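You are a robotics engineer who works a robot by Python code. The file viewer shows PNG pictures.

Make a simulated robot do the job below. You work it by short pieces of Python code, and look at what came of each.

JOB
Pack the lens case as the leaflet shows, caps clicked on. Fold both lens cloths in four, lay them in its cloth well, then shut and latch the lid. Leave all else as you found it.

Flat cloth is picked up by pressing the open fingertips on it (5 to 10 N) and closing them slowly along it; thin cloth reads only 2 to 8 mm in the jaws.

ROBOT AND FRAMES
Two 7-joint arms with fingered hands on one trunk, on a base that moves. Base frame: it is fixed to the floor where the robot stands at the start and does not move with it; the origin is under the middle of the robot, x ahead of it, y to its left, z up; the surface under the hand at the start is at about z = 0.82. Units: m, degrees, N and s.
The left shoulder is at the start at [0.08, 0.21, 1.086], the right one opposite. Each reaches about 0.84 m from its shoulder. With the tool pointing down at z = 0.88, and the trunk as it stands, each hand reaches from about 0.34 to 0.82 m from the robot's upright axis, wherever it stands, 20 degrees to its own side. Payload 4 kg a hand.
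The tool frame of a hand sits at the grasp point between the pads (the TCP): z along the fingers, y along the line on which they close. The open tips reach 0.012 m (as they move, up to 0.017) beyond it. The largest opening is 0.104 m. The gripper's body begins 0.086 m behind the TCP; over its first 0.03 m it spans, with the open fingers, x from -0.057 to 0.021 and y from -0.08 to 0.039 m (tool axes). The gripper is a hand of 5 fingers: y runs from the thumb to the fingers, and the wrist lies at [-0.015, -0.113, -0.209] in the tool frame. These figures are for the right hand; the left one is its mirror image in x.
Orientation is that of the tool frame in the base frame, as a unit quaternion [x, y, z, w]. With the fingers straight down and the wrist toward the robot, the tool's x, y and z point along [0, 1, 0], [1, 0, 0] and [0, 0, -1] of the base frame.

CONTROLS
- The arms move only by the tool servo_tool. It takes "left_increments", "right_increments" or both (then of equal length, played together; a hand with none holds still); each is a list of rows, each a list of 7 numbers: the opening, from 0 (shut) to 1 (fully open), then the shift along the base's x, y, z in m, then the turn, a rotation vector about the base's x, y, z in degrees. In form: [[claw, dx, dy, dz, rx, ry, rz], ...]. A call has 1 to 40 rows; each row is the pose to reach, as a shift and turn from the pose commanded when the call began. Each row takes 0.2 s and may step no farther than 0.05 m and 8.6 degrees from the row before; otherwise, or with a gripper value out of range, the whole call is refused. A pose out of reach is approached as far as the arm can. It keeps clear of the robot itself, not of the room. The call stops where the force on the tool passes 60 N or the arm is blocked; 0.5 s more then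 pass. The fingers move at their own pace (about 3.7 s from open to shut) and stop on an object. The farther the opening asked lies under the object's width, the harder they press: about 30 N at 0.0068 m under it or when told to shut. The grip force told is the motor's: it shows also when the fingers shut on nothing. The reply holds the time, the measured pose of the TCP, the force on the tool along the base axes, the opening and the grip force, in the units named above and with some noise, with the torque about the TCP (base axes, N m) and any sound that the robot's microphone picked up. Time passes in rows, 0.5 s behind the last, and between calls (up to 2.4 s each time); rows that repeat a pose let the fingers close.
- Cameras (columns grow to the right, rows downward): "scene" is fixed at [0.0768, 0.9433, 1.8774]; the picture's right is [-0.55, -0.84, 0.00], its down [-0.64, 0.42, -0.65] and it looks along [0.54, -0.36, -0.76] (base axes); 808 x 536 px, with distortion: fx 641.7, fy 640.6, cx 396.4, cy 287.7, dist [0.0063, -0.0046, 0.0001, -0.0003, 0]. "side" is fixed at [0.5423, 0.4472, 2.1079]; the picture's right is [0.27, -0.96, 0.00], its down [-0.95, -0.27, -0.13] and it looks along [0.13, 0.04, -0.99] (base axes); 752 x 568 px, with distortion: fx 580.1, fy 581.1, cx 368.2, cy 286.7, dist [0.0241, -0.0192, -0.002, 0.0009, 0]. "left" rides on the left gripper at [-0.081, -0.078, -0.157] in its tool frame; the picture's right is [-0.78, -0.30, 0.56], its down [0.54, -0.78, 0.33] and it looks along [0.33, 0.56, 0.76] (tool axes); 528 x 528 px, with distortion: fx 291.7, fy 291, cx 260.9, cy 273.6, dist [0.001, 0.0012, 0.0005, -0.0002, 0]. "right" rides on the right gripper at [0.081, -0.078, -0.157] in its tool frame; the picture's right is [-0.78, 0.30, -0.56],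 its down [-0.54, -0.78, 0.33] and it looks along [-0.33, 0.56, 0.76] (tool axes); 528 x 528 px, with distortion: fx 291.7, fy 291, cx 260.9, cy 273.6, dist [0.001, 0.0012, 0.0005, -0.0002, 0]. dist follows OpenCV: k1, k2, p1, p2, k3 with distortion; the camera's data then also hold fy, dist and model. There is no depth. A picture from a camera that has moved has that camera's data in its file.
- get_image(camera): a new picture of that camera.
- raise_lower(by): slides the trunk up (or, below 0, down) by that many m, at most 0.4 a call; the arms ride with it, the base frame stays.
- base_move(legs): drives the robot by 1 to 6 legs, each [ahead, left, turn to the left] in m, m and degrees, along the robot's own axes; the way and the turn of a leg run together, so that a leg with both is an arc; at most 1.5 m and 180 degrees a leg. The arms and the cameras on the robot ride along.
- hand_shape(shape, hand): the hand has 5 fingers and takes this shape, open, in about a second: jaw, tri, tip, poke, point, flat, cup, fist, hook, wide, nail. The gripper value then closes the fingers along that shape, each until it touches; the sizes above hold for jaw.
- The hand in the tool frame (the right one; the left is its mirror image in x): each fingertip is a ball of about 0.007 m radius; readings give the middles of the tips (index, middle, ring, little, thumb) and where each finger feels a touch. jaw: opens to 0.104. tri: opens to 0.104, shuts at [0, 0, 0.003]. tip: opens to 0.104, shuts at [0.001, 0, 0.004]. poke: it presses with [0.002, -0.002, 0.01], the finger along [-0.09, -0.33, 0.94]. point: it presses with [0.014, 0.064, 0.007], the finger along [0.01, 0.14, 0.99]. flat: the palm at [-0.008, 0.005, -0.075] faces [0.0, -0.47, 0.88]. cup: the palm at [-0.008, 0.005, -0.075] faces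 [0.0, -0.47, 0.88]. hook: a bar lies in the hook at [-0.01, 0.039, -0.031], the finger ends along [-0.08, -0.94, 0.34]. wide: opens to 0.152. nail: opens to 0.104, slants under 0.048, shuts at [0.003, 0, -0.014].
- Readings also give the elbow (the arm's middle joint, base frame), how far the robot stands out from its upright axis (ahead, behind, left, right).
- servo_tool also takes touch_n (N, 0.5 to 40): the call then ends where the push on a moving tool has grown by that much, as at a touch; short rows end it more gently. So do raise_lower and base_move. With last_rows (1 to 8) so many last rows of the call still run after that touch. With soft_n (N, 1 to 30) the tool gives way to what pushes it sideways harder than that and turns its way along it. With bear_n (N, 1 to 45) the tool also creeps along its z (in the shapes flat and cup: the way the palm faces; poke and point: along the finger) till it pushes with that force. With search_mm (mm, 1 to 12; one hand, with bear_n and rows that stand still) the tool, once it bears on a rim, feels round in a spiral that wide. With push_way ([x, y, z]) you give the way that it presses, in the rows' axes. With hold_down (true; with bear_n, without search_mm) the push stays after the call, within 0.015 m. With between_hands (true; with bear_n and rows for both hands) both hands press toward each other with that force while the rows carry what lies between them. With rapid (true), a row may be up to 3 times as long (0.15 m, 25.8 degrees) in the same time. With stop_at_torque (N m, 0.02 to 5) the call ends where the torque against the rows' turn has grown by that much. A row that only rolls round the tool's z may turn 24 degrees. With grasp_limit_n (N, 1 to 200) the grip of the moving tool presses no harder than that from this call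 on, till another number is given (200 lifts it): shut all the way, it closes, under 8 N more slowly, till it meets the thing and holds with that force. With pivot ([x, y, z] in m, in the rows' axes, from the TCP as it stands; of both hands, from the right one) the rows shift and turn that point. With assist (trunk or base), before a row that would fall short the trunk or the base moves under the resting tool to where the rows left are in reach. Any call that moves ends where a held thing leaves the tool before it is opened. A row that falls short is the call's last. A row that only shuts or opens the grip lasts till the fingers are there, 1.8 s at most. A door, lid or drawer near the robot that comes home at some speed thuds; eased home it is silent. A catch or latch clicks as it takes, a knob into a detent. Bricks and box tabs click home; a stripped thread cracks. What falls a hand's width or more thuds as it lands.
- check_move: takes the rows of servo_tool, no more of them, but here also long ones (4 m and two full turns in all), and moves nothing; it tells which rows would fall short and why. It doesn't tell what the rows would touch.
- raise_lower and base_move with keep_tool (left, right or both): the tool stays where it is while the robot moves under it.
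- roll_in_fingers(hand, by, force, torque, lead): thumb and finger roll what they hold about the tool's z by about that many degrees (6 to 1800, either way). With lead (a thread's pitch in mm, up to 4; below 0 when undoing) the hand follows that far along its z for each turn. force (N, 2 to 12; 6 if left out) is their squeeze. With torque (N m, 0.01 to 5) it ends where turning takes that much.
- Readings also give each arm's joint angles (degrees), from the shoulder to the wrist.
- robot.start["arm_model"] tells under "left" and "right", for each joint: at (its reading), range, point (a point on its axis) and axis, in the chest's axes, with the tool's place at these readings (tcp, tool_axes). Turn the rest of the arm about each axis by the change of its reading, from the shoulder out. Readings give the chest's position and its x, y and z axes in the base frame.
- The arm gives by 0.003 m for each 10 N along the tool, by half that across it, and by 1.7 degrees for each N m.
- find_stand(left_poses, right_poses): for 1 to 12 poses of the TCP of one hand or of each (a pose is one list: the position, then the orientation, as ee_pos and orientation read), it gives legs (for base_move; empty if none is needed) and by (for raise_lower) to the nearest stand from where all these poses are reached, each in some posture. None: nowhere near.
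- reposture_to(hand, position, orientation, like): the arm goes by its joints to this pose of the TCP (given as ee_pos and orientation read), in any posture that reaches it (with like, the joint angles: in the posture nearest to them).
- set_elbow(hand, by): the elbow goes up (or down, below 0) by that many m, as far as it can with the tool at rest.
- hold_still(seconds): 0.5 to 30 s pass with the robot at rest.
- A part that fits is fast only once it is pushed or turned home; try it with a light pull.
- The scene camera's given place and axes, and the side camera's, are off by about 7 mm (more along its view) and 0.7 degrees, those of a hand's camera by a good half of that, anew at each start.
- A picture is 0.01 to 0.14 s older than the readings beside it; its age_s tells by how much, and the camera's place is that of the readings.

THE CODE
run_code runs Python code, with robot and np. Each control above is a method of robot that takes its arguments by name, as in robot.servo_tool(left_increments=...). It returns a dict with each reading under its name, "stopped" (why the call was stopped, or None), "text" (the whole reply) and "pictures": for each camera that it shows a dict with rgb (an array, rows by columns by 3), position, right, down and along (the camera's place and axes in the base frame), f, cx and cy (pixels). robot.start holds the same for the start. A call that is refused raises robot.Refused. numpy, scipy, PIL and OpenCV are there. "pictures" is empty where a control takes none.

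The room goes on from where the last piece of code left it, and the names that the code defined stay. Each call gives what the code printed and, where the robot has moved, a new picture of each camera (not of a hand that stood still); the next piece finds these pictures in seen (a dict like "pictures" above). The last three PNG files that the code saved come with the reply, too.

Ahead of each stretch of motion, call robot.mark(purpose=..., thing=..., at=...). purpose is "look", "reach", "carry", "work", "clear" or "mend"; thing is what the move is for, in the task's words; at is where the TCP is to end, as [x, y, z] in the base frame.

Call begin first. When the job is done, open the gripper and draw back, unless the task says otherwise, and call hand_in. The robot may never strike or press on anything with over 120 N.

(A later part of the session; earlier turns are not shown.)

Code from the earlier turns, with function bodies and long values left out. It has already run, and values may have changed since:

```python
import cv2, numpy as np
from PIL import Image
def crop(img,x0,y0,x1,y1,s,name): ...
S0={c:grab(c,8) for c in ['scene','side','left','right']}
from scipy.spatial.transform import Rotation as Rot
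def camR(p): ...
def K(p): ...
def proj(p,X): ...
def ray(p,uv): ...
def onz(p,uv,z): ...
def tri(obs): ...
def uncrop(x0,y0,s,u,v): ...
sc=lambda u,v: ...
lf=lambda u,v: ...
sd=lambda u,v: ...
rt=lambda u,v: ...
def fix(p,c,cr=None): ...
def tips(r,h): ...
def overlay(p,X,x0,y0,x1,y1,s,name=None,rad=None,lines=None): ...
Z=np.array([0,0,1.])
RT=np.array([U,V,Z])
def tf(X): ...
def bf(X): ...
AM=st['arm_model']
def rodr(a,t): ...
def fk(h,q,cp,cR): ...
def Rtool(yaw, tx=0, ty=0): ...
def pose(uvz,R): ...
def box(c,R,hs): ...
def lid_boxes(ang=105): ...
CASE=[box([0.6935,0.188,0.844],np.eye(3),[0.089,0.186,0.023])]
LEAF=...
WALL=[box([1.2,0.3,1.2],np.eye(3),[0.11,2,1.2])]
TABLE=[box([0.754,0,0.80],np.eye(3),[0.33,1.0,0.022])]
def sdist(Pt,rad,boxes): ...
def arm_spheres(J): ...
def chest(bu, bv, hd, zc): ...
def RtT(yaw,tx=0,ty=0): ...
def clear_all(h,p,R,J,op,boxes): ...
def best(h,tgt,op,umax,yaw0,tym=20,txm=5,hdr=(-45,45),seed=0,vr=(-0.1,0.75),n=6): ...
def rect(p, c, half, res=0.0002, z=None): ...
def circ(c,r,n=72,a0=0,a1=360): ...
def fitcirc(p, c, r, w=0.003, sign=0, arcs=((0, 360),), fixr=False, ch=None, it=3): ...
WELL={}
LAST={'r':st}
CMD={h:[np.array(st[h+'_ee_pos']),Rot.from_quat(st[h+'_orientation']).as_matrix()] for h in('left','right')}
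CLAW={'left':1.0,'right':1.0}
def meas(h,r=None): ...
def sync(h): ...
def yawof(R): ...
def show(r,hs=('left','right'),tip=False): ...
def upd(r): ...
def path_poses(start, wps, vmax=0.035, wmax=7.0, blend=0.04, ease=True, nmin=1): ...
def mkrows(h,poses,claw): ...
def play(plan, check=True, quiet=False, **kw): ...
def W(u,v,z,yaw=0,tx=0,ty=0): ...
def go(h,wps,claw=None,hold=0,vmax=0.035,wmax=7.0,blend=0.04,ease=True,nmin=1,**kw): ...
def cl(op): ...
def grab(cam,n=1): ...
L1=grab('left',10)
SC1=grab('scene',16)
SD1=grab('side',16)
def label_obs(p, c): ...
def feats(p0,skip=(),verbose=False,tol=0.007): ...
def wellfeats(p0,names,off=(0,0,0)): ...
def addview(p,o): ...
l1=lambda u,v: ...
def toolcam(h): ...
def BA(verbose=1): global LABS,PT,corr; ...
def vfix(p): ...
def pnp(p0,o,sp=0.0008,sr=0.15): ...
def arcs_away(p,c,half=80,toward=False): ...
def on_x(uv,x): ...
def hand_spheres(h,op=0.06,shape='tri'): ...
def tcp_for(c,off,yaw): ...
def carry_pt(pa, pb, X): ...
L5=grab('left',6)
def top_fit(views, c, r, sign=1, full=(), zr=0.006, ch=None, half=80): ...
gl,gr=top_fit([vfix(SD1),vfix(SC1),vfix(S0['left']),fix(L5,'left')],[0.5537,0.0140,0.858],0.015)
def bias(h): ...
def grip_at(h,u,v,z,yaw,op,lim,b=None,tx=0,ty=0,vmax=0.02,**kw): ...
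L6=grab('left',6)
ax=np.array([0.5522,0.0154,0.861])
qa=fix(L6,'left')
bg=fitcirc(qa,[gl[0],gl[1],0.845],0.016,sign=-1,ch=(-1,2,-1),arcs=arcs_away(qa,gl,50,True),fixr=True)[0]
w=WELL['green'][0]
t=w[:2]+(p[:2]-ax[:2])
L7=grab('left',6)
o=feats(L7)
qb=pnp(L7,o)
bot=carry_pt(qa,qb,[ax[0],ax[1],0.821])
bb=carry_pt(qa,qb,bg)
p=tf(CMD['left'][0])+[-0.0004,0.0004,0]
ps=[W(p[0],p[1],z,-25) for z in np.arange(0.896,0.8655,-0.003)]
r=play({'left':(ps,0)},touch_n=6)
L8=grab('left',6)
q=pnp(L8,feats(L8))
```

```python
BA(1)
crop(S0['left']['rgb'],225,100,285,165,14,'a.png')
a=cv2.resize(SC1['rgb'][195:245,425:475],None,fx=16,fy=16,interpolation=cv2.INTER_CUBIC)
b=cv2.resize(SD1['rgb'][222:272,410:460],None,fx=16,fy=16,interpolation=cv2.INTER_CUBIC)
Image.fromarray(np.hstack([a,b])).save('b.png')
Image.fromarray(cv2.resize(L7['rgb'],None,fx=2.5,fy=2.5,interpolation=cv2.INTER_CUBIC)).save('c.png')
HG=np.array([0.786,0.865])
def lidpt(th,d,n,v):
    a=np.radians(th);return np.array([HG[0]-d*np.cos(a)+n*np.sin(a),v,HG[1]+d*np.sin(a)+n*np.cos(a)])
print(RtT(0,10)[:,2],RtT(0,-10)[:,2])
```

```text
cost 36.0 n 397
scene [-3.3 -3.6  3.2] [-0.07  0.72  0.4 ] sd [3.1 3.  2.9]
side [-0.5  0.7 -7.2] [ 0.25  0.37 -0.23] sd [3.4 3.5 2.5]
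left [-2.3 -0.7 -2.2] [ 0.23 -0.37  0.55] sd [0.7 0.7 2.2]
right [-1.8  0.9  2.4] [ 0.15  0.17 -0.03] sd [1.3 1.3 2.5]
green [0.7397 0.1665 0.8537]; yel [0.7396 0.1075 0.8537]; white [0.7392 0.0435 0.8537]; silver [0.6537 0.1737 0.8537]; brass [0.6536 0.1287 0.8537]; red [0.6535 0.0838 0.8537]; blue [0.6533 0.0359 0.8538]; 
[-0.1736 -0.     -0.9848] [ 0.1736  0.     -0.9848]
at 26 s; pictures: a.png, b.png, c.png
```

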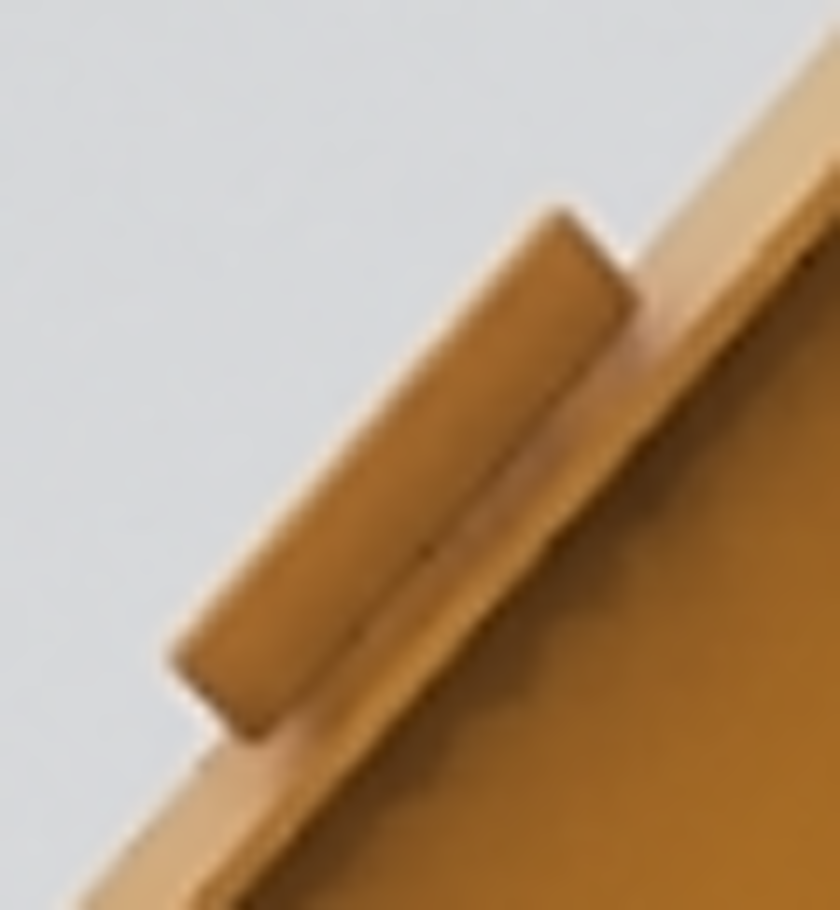

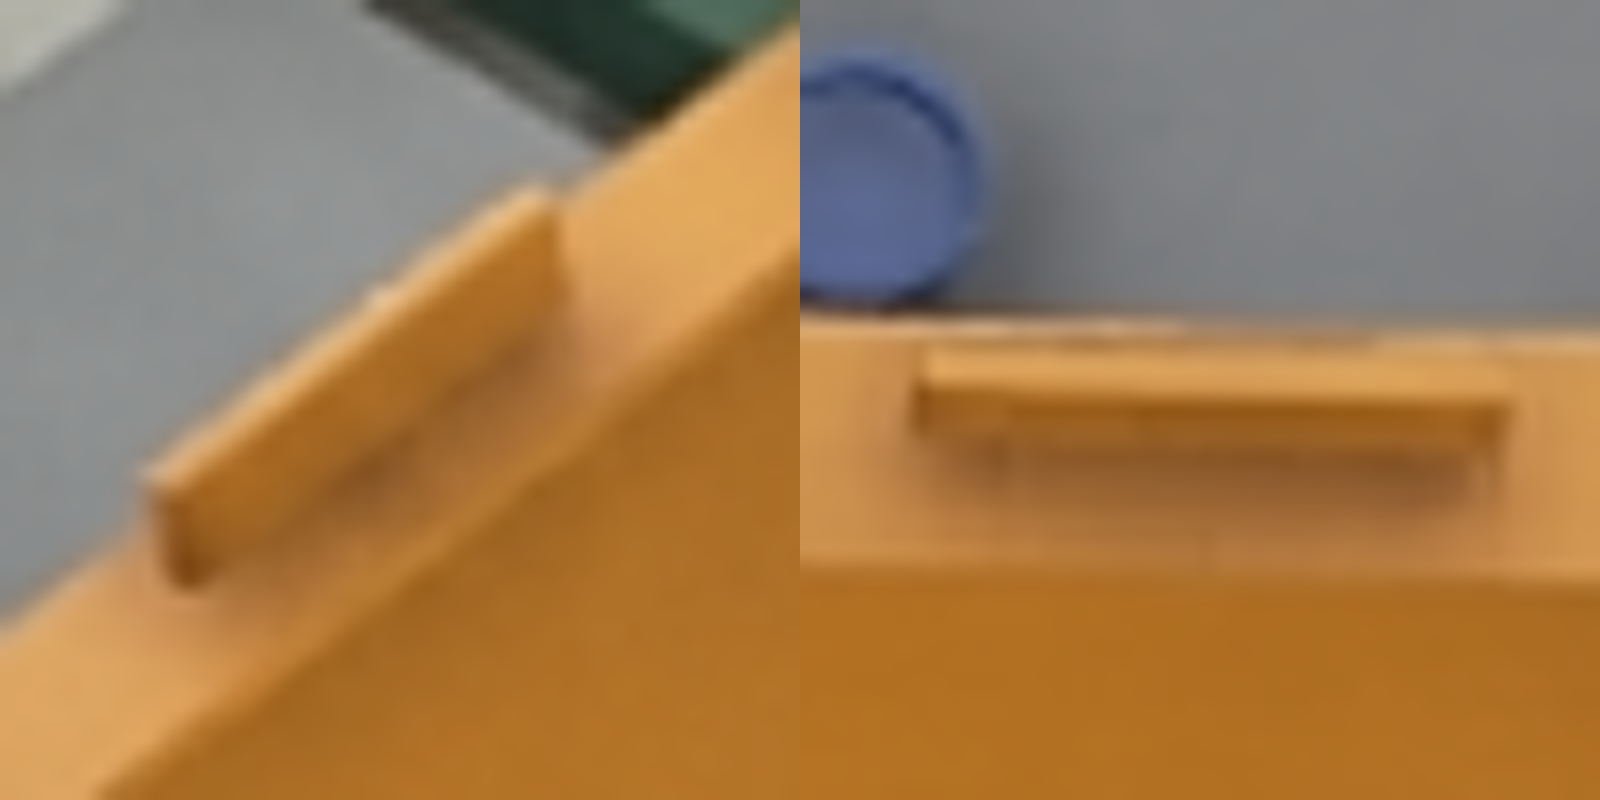

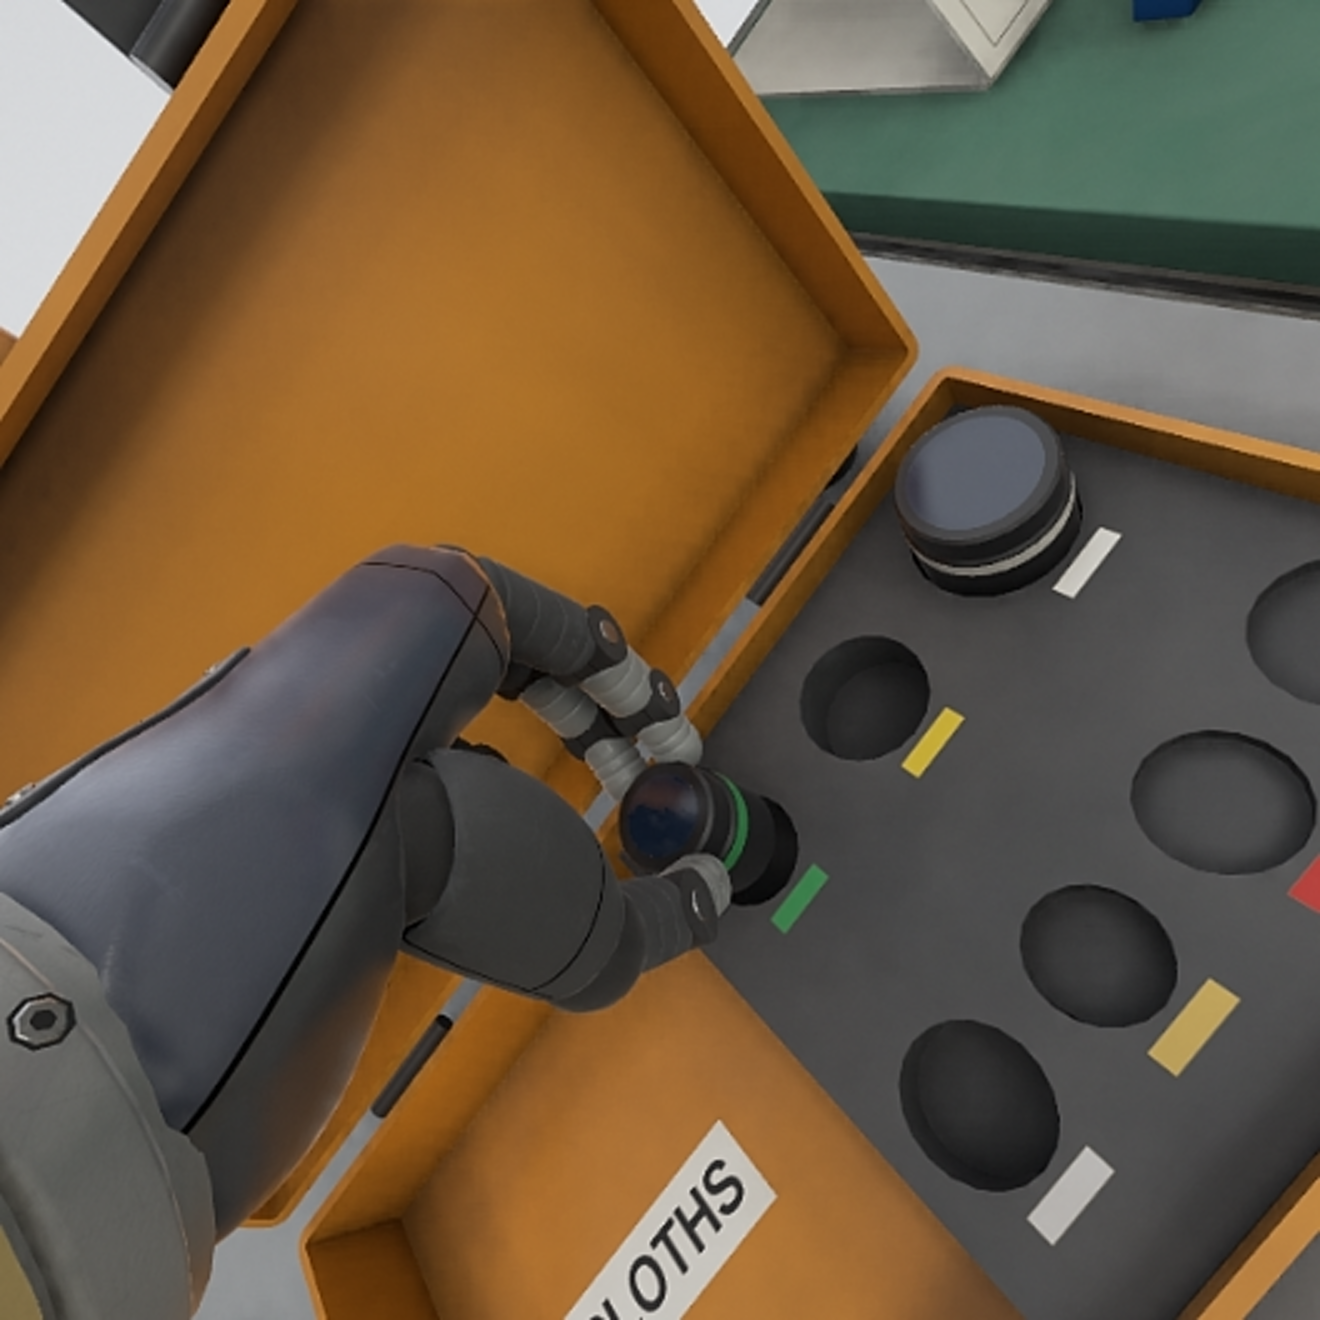

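```python
a_=lambda u,v:uncrop(225,100,14,u,v);b_=lambda u,v:uncrop(425,195,16,u,v);c_=lambda u,v:uncrop(410,222,16,u-800,v);d_=lambda u,v:uncrop(0,0,2.5,u,v)
L0=vfix(S0['left']);SC=vfix(SC1);SD=vfix(SD1)
def tolid(X,th=105):
    a=np.radians(th);x=tf(X);du,dz=x[0]-HG[0],x[2]-HG[1];return np.array([-du*np.cos(a)+dz*np.sin(a),du*np.sin(a)+dz*np.cos(a),x[1]])
for nm,ob in(('lip tip L inner',[(L0,a_(165,660)),(SC,b_(172,492)),(SD,c_(915,392))]),('lip tip R inner',[(L0,a_(563,202)),(SC,b_(557,203)),(SD,c_(1517,405))]),
             ('lip root L inner',[(L0,a_(252,748)),(SC,b_(195,590)),(SD,c_(915,435))]),('lip root R inner',[(L0,a_(640,298)),(SC,b_(577,297)),(SD,c_(1503,455))]),('lip tip L outer',[(SC,b_(140,472)),(SD,c_(920,345))]),
             ('hinge R left end',[(vfix(L7),d_(753,602)),(vfix(L1),l1(281,281)),(SC,sc(657,460))]),('hinge L right end',[(vfix(L7),d_(446,1020)),(L0,lf(352,840)),(SC,sc(436,657))]),('hinge L left end',[(vfix(L7),d_(378,1113)),(L0,lf(298,890)),(SC,sc(380,703))]),
             ('lidRb',[(vfix(L7),d_(913,350)),(L0,lf(749,411)),(SC,sc(762,355))])):
    X,e=tri(ob);print(nm,tf(X),'d,n,v',tolid(X),[x.tolist() for x in e])
for k in('lidL','lidR','lidLb'): print(k,tolid(PT[k]))
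X,e=tri([(SC,sc(179,457)),(SD,sd(340,224))]);print('lid top corner',tolid(X))
def arc_pose(th,phi,s,v=0.191,dt=0.1945,nt=0.003,yaw=0):
    # thumb ball at (dt,nt) of the lid; s = distance of the tip centres
    tau=90-th-phi;R=RtT(yaw,-tau)
    tp=lidpt(th,dt,nt,v)-R@np.array([0,-s/2,0.003])
    return (bf(tp),RT.T@R)
PP=lambda w:list(w[0])+list(Rot.from_matrix(w[1]).as_quat())
arc=[PP(arc_pose(*x)) for x in((105,-10,0.025),(60,10,0.025),(30,35,0.06),(0,55,0.06))]
for nm,kw in(('left arc',dict(left_poses=arc)),('right arc',dict(right_poses=arc)),
   ('right arc+far',dict(right_poses=arc+[PP(W(0.9635,-0.012,0.84,0)),PP(W(0.933,0.075,0.83,5)),PP(W(0.54,0.01,0.83,20))],left_poses=[PP(W(0.926,0.219,0.83,-15)),PP(W(0.896,0.394,0.83,-45))])),
   ('left arc+far',dict(left_poses=arc+[PP(W(0.926,0.219,0.83,-15)),PP(W(0.896,0.394,0.83,-45))],right_poses=[PP(W(0.9635,-0.012,0.84,0)),PP(W(0.933,0.075,0.83,5)),PP(W(0.54,0.01,0.83,20))]))):
    s=robot.find_stand(**kw);print(nm,s['text'].replace('\n',' '),tf([s['legs'][0][0],s['legs'][0][1],0]) if s.get('legs') else '')
```

```text
lip tip L inner [0.8506 0.2263 1.0543] d,n,v [0.1996 0.0134 0.2263] [[-0.0, 0.2], [0.1, -0.1], [0.0, -0.1]]
lip tip R inner [0.851  0.1569 1.0533] d,n,v [0.1987 0.014  0.1569] [[0.2, 0.2], [0.1, -0.3], [-0.2, -0.1]]
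lip root L inner [0.848  0.2253 1.0394] d,n,v [0.1845 0.0147 0.2253] [[0.1, -0.2], [-0.2, -0.0], [-0.1, 0.2]]
lip root R inner [0.8475 0.1565 1.0398] d,n,v [0.1848 0.0141 0.1565] [[0.2, -0.2], [-0.1, -0.1], [-0.2, 0.1]]
lip tip L outer [0.8562 0.2258 1.0532] d,n,v [0.2    0.0191 0.2258] [[0.0, 0.0], [-0.0, -0.0]]
hinge R left end [0.7852 0.1016 0.8665] d,n,v [ 0.0013 -0.0012  0.1016] [[-0.4, -0.1], [0.1, 0.5], [0.2, -0.1]]
hinge L right end [0.7844 0.2812 0.8663] d,n,v [ 0.0009 -0.0019  0.2812] [[0.3, 1.1], [0.1, -0.4], [-0.3, 0.0]]
hinge L left end [0.7846 0.3212 0.8679] d,n,v [ 0.0024 -0.0021  0.3212] [[0.2, -0.9], [-0.2, 0.4], [0.2, -0.2]]
lidRb [0.7871 0.0087 0.8741] d,n,v [ 0.0091 -0.0013  0.0087] [[-0.6, 0.3], [0.2, -0.2], [0.0, 0.1]]
lidL [0.1786 0.0008 0.3739]
lidR [0.1789 0.0009 0.0077]
lidLb [ 0.0119 -0.0011  0.3736]
lid top corner [0.1802 0.032  0.3751]
left arc legs: [[0.15, 0.075, 0.0]] by: 0.2 [0.1637 0.0365 0.    ]
right arc legs: [[0.225, 0.3, 0.0]] by: 0.1 [0.2909 0.2367 0.    ]
right arc+far legs: [[0.225, 0.3, 0.0]] by: 0.1 [0.2909 0.2367 0.    ]
left arc+far legs: [[0.3, 0.375, 0.0]] by: 0.2 [0.3818 0.2913 0.    ]
at 26 s; pictures: scene, side
```

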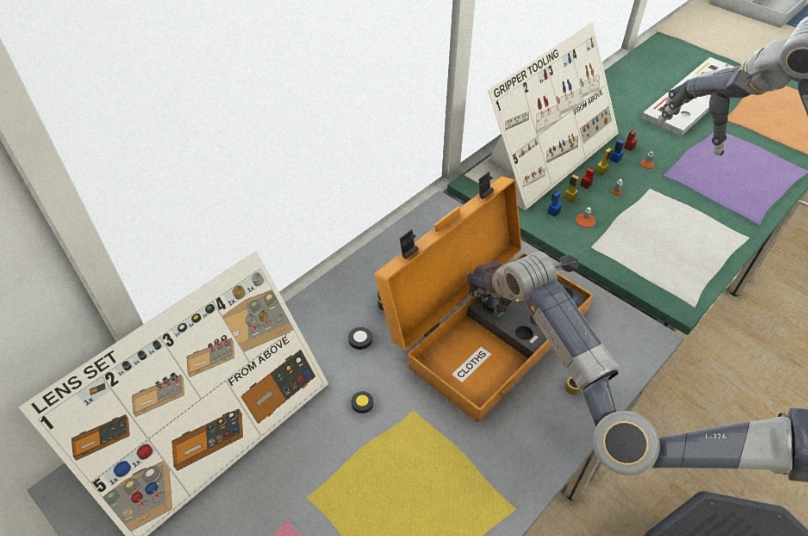

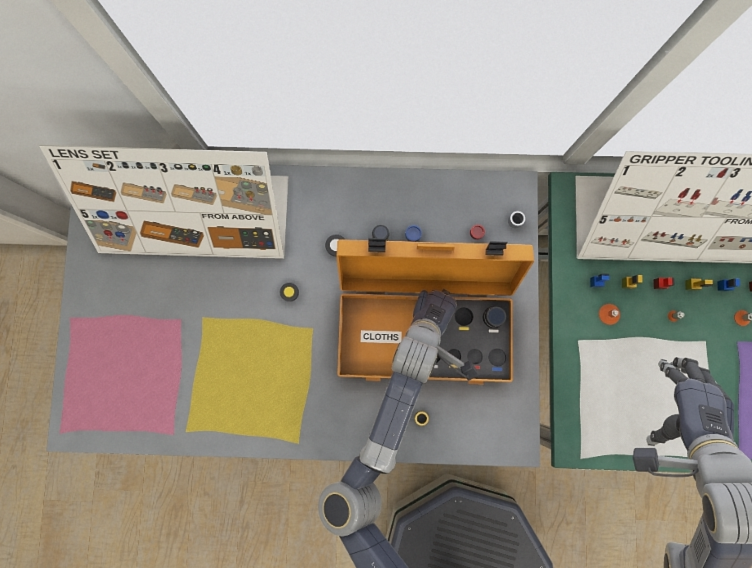

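```python
HG=np.array([0.7846,0.8667])
def ik(h,q0,p,R,c,cR_,it=40,qpref=None):
    m=AM[h];q=np.array(q0,float);mid=(m['lo']+m['hi'])/2;rng=(m['hi']-m['lo'])/2
    for i in range(it):
        p1,R1,J,A=fk(h,q,c,cR_)
        e=np.r_[p-p1,0.25*Rot.from_matrix(R@R1.T).as_rotvec()]
        Jm=np.r_[np.cross(A,p1-J).T,0.25*A.T]
        Ji=Jm.T@np.linalg.inv(Jm@Jm.T+1e-4*np.eye(6))
        x=(q-mid)/rng;g=-0.03*(x**5)*(i<it-8)
        dq=Ji@e+(np.eye(7)-Ji@Jm)@g*3
        dq*=min(1,0.25/(np.abs(dq).max()+1e-9))
        q=np.clip(q+np.degrees(dq),m['lo'],m['hi'])
    p1,R1,J,A=fk(h,q,c,cR_)
    return q,np.linalg.norm(p-p1),J
def sim(h,poses,stance,q0=None,boxes=None,op=0.05,shape='tri',every=1,names=None):
    c,cR_=chest(*stance);q=np.array(LAST['r'][h+'_joint angles']) if q0 is None else q0
    for i,(pb,Rb) in enumerate(poses):
        p=tf(pb);R=RT@Rb;q,e,J=ik(h,q,p,R,c,cR_,it=25)
        if i%every==0 or i==len(poses)-1:
            s=''
            if boxes is not None:
                S=hand_spheres(h,op,shape);A=arm_spheres(J);d=sdist(np.r_[p+S[:,:3]@R.T,A[:,:3]],np.r_[S[:,3],A[:,3]],boxes);k=d.argmin()
                s='clr %.3f at %s'%(d[k],np.round(S[k,:3],3) if k<len(S) else 'arm%d'%(k-len(S)))
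            print(names[i] if names else i,np.round(p,3),'q',np.round(q),'err %.3f'%e,'elbow',np.round(J[3],2),'wrist',np.round(J[5],2),s)
    return q
def arc_pose(th,phi,s,v=0.191,dt=0.1935,nt=0.008,yaw=0):
    tau=90-th-phi;R=rodr(Z,np.radians(yaw))@RtT(0,-tau)
    tp=lidpt(th,dt,nt,v)-R@np.array([0,-s/2,0.003])
    return (bf(tp),RT.T@R)
for stance in((0.215,0.24,0,1.17),):
  for yaw in(0,20):
    print(stance,yaw)
    q=sim('right',[arc_pose(105,-5,0.025,yaw=yaw),arc_pose(85,0,0.025,yaw=yaw),arc_pose(60,8,0.025,yaw=yaw),arc_pose(45,20,0.06,yaw=yaw),arc_pose(30,35,0.06,yaw=yaw),arc_pose(15,48,0.06,yaw=yaw),arc_pose(0,58,0.06,yaw=yaw)],stance,boxes=TABLE+CASE)
  B0=lid_boxes(0)+CASE+LEAF+WALL
  q=sim('right',[W(0.7,0.1,0.95,10),W(0.9635,-0.012,0.84,0),W(0.933,0.075,0.83,5),W(0.84,0.025,0.83,0),W(0.84,0.025,0.83,50),W(0.7,0,0.9,40),W(0.555,-0.01,0.83,45),W(0.52,0.125,0.83,45),W(0.52,0.26,0.83,45)],stance,q,boxes=B0)
  q=sim('left',[W(0.66,0.57,1.0,-10),W(0.926,0.219,0.83,-15),W(0.917,0.294,0.865,-15),W(0.555,0.37,0.83,-55),W(0.52,0.26,0.83,-45),W(0.52,0.125,0.83,-45),W(0.555,-0.01,0.83,-45),W(0.74,0.043,0.88,-30),W(0.654,0.036,0.86,-30),W(0.786,0.494,0.83,-20)],stance,boxes=B0)
  sim('left',[W(0.896,0.394,0.83,-45),W(0.896,0.394,0.83,-55)],stance,q,boxes=lid_boxes(105)+CASE+LEAF,op=0.06)
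```

```text
(0.215, 0.24, 0, 1.17) 0
0 [0.855 0.191 1.052] q [  -8.   77.  -20.   52.   12. -102.   22.] err 0.000 elbow [0.58 0.06 1.09] wrist [0.78 0.18 1.28] clr 0.160 at arm4
1 [0.788 0.191 1.064] q [  -4.   63.  -26.   88.    7. -108.   29.] err 0.000 elbow [0.55 0.04 1.02] wrist [0.66 0.18 1.26] clr 0.100 at arm4
2 [0.705 0.191 1.046] q [  -2.   43.  -36.  118.  -11. -106.   33.] err 0.000 elbow [0.49 0.02 0.94] wrist [0.52 0.18 1.2 ] clr 0.058 at arm4
3 [0.679 0.191 1.025] q [  -4.   33.  -38.  124.  -21. -102.   32.] err 0.000 elbow [0.44 0.03 0.91] wrist [0.49 0.18 1.17] clr 0.027 at arm4
4 [0.647 0.191 0.986] q [ -5.  19. -41. 129. -30. -95.  33.] err 0.000 elbow [0.38 0.02 0.88] wrist [0.46 0.18 1.13] clr 0.016 at arm4
5 [0.625 0.191 0.941] q [ -2.   0. -45. 129. -42. -79.  36.] err 0.000 elbow [0.28 0.01 0.87] wrist [0.43 0.18 1.08] clr 0.049 at [ 0.    -0.033  0.003]
6 [0.615 0.191 0.893] q [ -1. -18. -42. 124. -56. -55.  44.] err 0.000 elbow [0.19 0.01 0.89] wrist [0.41 0.18 1.01] clr 0.009 at [ 0.    -0.033  0.003]
(0.215, 0.24, 0, 1.17) 20
0 [0.854 0.195 1.052] q [ -6.  77. -18.  51.  21. -99.   3.] err 0.000 elbow [0.58 0.05 1.09] wrist [0.79 0.16 1.28] clr 0.161 at arm4
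1 [0.787 0.195 1.064] q [   0.   62.  -23.   88.   21. -103.   12.] err 0.000 elbow [0.55 0.02 1.01] wrist [0.67 0.14 1.26] clr 0.096 at arm4
2 [0.705 0.195 1.046] q [  6.  40. -31. 121.  11. -96.  17.] err 0.000 elbow [ 0.47 -0.    0.93] wrist [0.54 0.12 1.2 ] clr 0.047 at arm4
3 [0.678 0.2   1.025] q [  8.  30. -36. 127.   5. -91.  17.] err 0.000 elbow [ 0.43 -0.    0.9 ] wrist [0.5  0.12 1.17] clr 0.021 at arm4
4 [0.645 0.2   0.986] q [ 11.  15. -41. 132.  -4. -83.  13.] err 0.000 elbow [0.35 0.   0.88] wrist [0.47 0.12 1.13] clr 0.030 at arm4
5 [0.624 0.2   0.941] q [ 14.  -7. -43. 133. -10. -65.   4.] err 0.000 elbow [0.24 0.03 0.87] wrist [0.44 0.12 1.08] clr 0.049 at [ 0.    -0.033  0.003]
6 [0.614 0.199 0.893] q [ 12. -25. -33. 129.  -6. -38.  -8.] err 0.000 elbow [0.15 0.05 0.91] wrist [0.42 0.11 1.01] clr 0.009 at [ 0.    -0.033  0.003]
0 [0.7  0.1  0.95] q [  21.   37.  -34.  112.   17. -104.   15.] err 0.000 elbow [ 0.44 -0.04  0.92] wrist [0.59 0.07 1.16] clr 0.033 at [0.009 0.032 0.004]
1 [ 0.964 -0.012  0.84 ] q [ 12.  65. -27.  27.  24. -53.   0.] err 0.000 elbow [ 0.55 -0.04  1.03] wrist [ 0.85 -0.03  1.05] clr 0.072 at [ 0.009  0.045 -0.033]
2 [0.933 0.075 0.83 ] q [  8.  57. -30.  42.  21. -58.   7.] err 0.000 elbow [ 0.53 -0.02  0.99] wrist [0.82 0.05 1.04] clr 0.053 at arm5
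3 [0.84  0.025 0.83 ] q [ 22.  40. -33.  74.  14. -72.  11.] err 0.000 elbow [ 0.45 -0.05  0.93] wrist [0.73 0.01 1.04] clr -0.002 at [ 0.002 -0.042 -0.06 ]
4 [0.84  0.025 0.83 ] q [ 27.  51. -35.  55.  55. -75. -50.] err 0.000 elbow [ 0.49 -0.08  0.97] wrist [ 0.78 -0.07  1.04] clr 0.013 at [ 0.002 -0.042 -0.06 ]
5 [ 0.7 -0.   0.9] q [ 50.  36. -41. 100.  50. -94. -29.] err 0.000 elbow [ 0.39 -0.11  0.92] wrist [ 0.62 -0.08  1.11] clr -0.017 at [0.009 0.032 0.004]
6 [ 0.555 -0.01   0.83 ] q [  72.    1.  -39.  120.   39. -107.  -62.] err 0.000 elbow [0.28 0.04 0.87] wrist [ 0.49 -0.1   1.04] clr 0.002 at [-0.009  0.045 -0.033]
7 [0.52  0.125 0.83 ] q [ 55. -25. -45. 132.  15. -95. -57.] err 0.000 elbow [0.2  0.13 0.9 ] wrist [0.45 0.03 1.04] clr 0.000 at [-0.04   0.    -0.042]
8 [0.52 0.26 0.83] q [ 50. -28. -75. 123. -10. -81. -32.] err 0.000 elbow [0.18 0.13 0.91] wrist [0.45 0.17 1.04] clr -0.002 at [-0.009  0.045 -0.033]
0 [0.66 0.57 1.  ] q [ 79.  67. -63. 111.  68. -86.  11.] err 0.000 elbow [0.33 0.72 1.05] wrist [0.55 0.6  1.21] clr 0.195 at [-0.009  0.032  0.004]
1 [0.926 0.219 0.83 ] q [ -7.  71. -68.  26.  49. -48.  22.] err 0.000 elbow [0.57 0.43 1.07] wrist [0.82 0.26 1.04] clr 0.070 at [ 0.015 -0.071 -0.153]
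2 [0.917 0.294 0.865] q [  9.  70. -68.  45.  48. -55.  21.] err 0.000 elbow [0.57 0.51 1.06] wrist [0.81 0.34 1.07] clr 0.078 at [-0.002 -0.042 -0.06 ]
3 [0.555 0.37  0.83 ] q [  84.   50. -110.  123.   55.  -62.  -13.] err 0.000 elbow [0.3  0.68 0.98] wrist [0.5  0.47 1.04] clr -0.011 at [ 0.04   0.018 -0.074]
4 [0.52 0.26 0.83] q [  64.   34. -115.  128.   18.  -74.   22.] err 0.000 elbow [0.35 0.61 0.93] wrist [0.45 0.35 1.04] clr -0.003 at [ 0.04   0.018 -0.074]
5 [0.52  0.125 0.83 ] q [  4.  24. -73. 110.   6. -84.  30.] err 0.000 elbow [0.41 0.48 0.89] wrist [0.45 0.22 1.04] clr -0.001 at [ 0.009  0.045 -0.033]
6 [ 0.555 -0.01   0.83 ] q [-27.  46. -60.  80.  15. -76.  43.] err 0.000 elbow [0.49 0.37 0.96] wrist [0.49 0.08 1.04] clr -0.011 at [ 0.04   0.018 -0.074]
7 [0.74  0.043 0.88 ] q [-19.  60. -51.  61.  23. -72.  35.] err 0.000 elbow [0.54 0.38 1.01] wrist [0.65 0.11 1.09] clr -0.022 at [-0.009  0.038 -0.012]
8 [0.654 0.036 0.86 ] q [-20.  52. -57.  76.  16. -79.  46.] err 0.000 elbow [0.51 0.39 0.98] wrist [0.56 0.11 1.07] clr -0.023 at [ 0.009  0.045 -0.033]
9 [0.786 0.494 0.83 ] q [ 47.  41. -53.  82.  40. -71. -12.] err 0.000 elbow [0.41 0.6  0.94] wrist [0.68 0.55 1.04] clr 0.036 at [ 0.009  0.038 -0.012]
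0 [0.896 0.394 0.83 ] q [ 19.  62. -48.  39.  65. -61. -41.] err 0.000 elbow [0.53 0.55 1.02] wrist [0.83 0.48 1.04] clr 0.024 at [-0.086 -0.086 -0.168]
1 [0.896 0.394 0.83 ] q [ 16.  66. -46.  30.  71. -65. -57.] err 0.000 elbow [0.55 0.54 1.03] wrist [0.84 0.5  1.04] clr 0.033 at [-0.004 -0.025 -0.1  ]
at 26 s; pictures: none, as the robot has not moved
```

```python
p=tf(CMD['left'][0])
robot.mark(purpose='clear',thing='green-banded lens',at=list(bf([0.55,0.22,0.93])))
ps=[W(p[0],p[1],p[2],-25)]*3+path_poses(W(p[0],p[1],p[2],-25),[W(p[0],p[1],0.915,-25),W(0.55,0.22,0.93,-25)],blend=0.02)
r=play({'left':(ps,[cl(0.038)]*6+[cl(0.055)]*(len(ps)-6))})
robot.mark(purpose='reach',thing='lid of the lens case',at=list(bf([0.852,0.191,1.055])))
r=upd(robot.raise_lower(by=0.125));show(r)
tgt=bf([0.21,0.25,0])[:2]-np.array(r['robot x, y, heading'][:2]);dth=14.0-r['robot x, y, heading'][2]
hd=np.radians(r['robot x, y, heading'][2]+dth/2);k=np.sinc(np.radians(dth)/2/np.pi)
leg=[float((tgt[0]*np.cos(hd)+tgt[1]*np.sin(hd))/k),float((-tgt[0]*np.sin(hd)+tgt[1]*np.cos(hd))/k),float(dth)];print(leg)
r=upd(robot.base_move(legs=[leg]));sync('left');sync('right');show(r)
print(r['robot x, y, heading'],tf(list(r['robot x, y, heading'][:2])+[0]),r['chest position'],r['stands out'],tf(r['left_elbow']),tf(r['right_elbow']))
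```

```text
t 30.0 stopped: None
  left uvz [0.5481 0.2195 0.9314] cmd [0.55 0.22 0.93] yaw -25.0 z [-0.003  0.001 -1.   ] F [-2.2  0.2 -0.3] T [0.15, -0.49, 0.16] open 0.0536 grip 0.0 q [73.9, 70.1, -59.2, 103.8, 69.6, -86.6, 7.3]
  | left joints allow a turn about the tool's z of: [120.0, -100.0]
t 32.0 stopped: None
  left uvz [0.5494 0.219  1.0549] cmd [0.55 0.22 0.93] yaw -25.0 z [-0.003  0.001 -1.   ] F [-0.1  1.3  0.7] T [-0.03, -0.2, -0.14] open 0.0536 grip 0.1 q [74.3, 70.5, -60.1, 103.8, 69.9, -85.7, 7.6]
  right uvz [ 0.5884 -0.1408  1.3204] cmd [ 0.5883 -0.1409  1.1959] yaw -14.0 z [-0.002 -0.001 -1.   ] F [-0.  -0.2 -1.2] T [0.05, -0.05, 0.06] open 0.1037 grip 0.1 q [-18.4, 107.8, -19.7, 37.5, 8.3, -109.7, 23.6]
[0.1798548578834497, 0.27507915552808, 14.1]
t 34.8 stopped: None
  left uvz [0.6868 0.5973 1.0557] cmd [0.6868 0.5973 1.0557] yaw -10.7 z [-0.003  0.001 -1.   ] F [-0.8 -0.1  1.1] T [0.11, -0.07, -0.02] open 0.0536 grip 0.0 q [74.3, 70.5, -60.0, 103.9, 70.0, -85.8, 7.6]
  right uvz [0.8143 0.2587 1.3213] cmd [0.8143 0.2587 1.3213] yaw 0.4 z [-0.002 -0.001 -1.   ] F [-0.   0.2  0. ] T [-0.12, 0.01, 0.01] open 0.1037 grip 0.2 q [-18.4, 107.9, -19.7, 37.3, 8.3, -109.6, 23.6]
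[0.1412, 0.2938, 14.2] [0.2081 0.2509 0.    ] [0.1458, 0.2953, 1.2107] [0.68, 0.27, 0.56, 0.29] [0.3459 0.7341 1.101 ] [0.5687 0.1272 1.285 ]
at 35 s; pictures: scene, right, left, side
```

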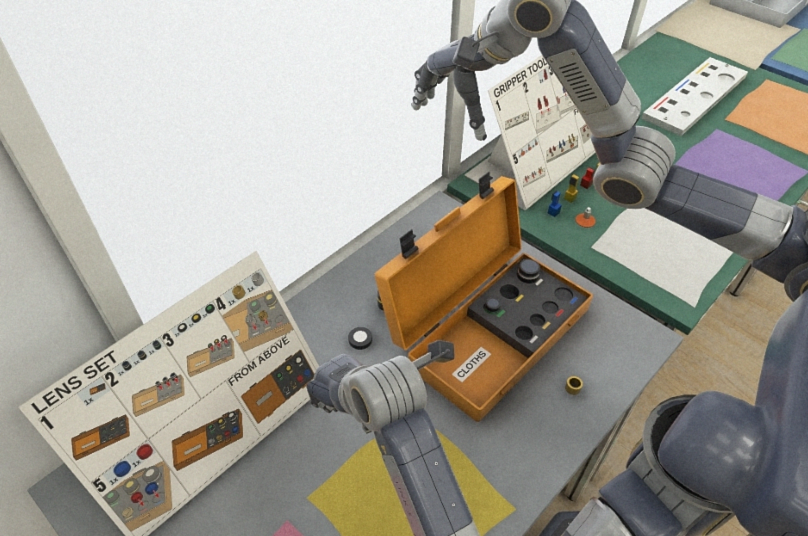

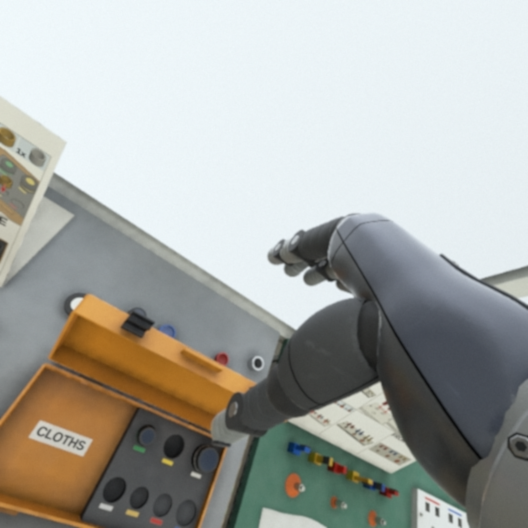

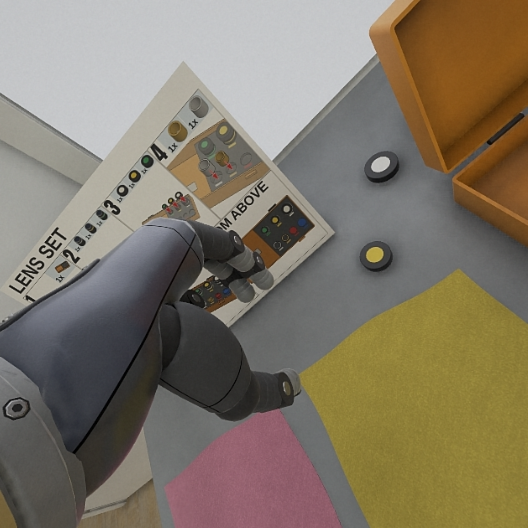

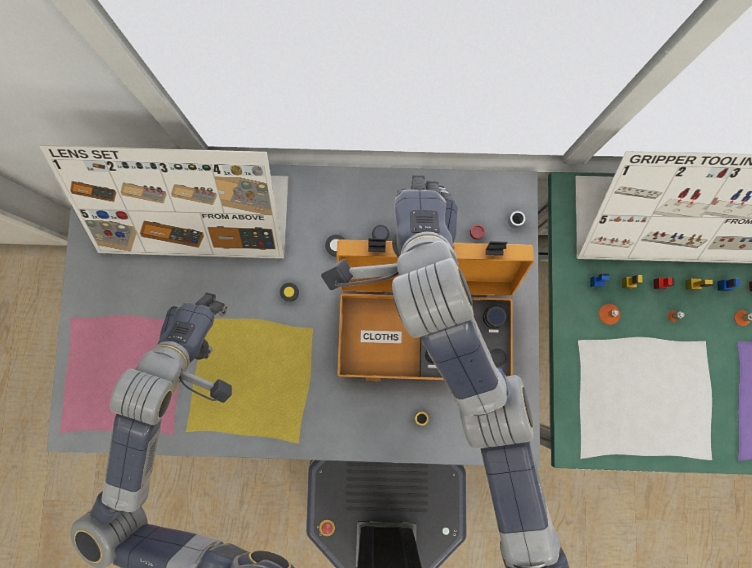

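```python
R1=grab('right',10);o=feats(R1,verbose=False);o.update(wellfeats(R1,['silver','brass','red','blue','yel']));print(o.keys());pnp(R1,o);addview(R1,o)
crop(grab('scene',6)['rgb'],500,300,808,536,4,'b.png')
def stance():
    r=LAST['r'];c=tf(r['chest position']);return (c[0],c[1],r['robot x, y, heading'][2]-14,c[2])
def elb(h): return np.round(tf(LAST['r'][h+'_elbow']),3)
YL=10
g=arc_pose(105.5,-3,0.044,nt=0.0182-0.022,yaw=YL)
hov=(g[0]-0.035*g[1][:,2],g[1])
robot.mark(purpose='reach',thing='lip of the lid',at=list(g[0]))
r=upd(robot.hand_shape(shape='tri',hand='right'));CLAW['right']=1
r=go('right',[(hov[0]+[0,0,0.04],hov[1]),hov],cl(0.03),hold=3)
print(r['right_fingertips'],elb('right'))
R2=grab('right',8)
def lid_lines(th):
    L=[]
    for n in(0.0155,0.021): L.append(bf([lidpt(th,d,n,v) for d,v in((0.181,0.157),(0.1985,0.157),(0.1985,0.226),(0.181,0.226))]))
    for n in(0.002,0.0345): L.append(bf([lidpt(th,d,n,v) for d,v in((0.004,0.005),(0.181,0.005),(0.181,0.377),(0.004,0.377),(0.004,0.005))]))
    return L
overlay(fix(R2,'right'),tips(r,'right'),0,130,400,528,3,'a.png',0.007,lid_lines(105));
```

```text
dict_keys(['lab_brass', 'lab_green', 'lab_silver', 'lab_white', 'lab_yel', 'w_silver', 'w_brass', 'w_red', 'w_blue', 'w_yel'])
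pnp 10 [ 0.1  0.  -0. ] [-0.1   0.09  0.12] cost 3.3
t 38.9 stopped: None
  right uvz [0.8605 0.1946 1.0868] cmd [0.8619 0.1962 1.0865] yaw 10.1 z [-0.212 -0.038 -0.976] F [ 0.4  0.4 -1.1] T [0.11, -0.05, -0.03] open 0.0289 grip 0.0 q [-7.5, 78.2, -15.3, 48.5, 13.4, -100.5, 9.8]
  | left_mean force: [-1.62, -0.39, 0.28]
  | right_mean force: [0.04, 0.45, -0.72]
  | right joints allow a turn about the tool's z of: [60.0, -60.0]
[[0.0087, 0.0214, 0.0038], [-0.0092, 0.022, 0.0034], [-0.0259, -0.0064, -0.0551], [-0.0358, -0.0083, -0.0622], [-0.0001, -0.023, 0.0034]] [0.578 0.073 1.131]
at 39 s; pictures: scene, right, side, b.png, a.png
```

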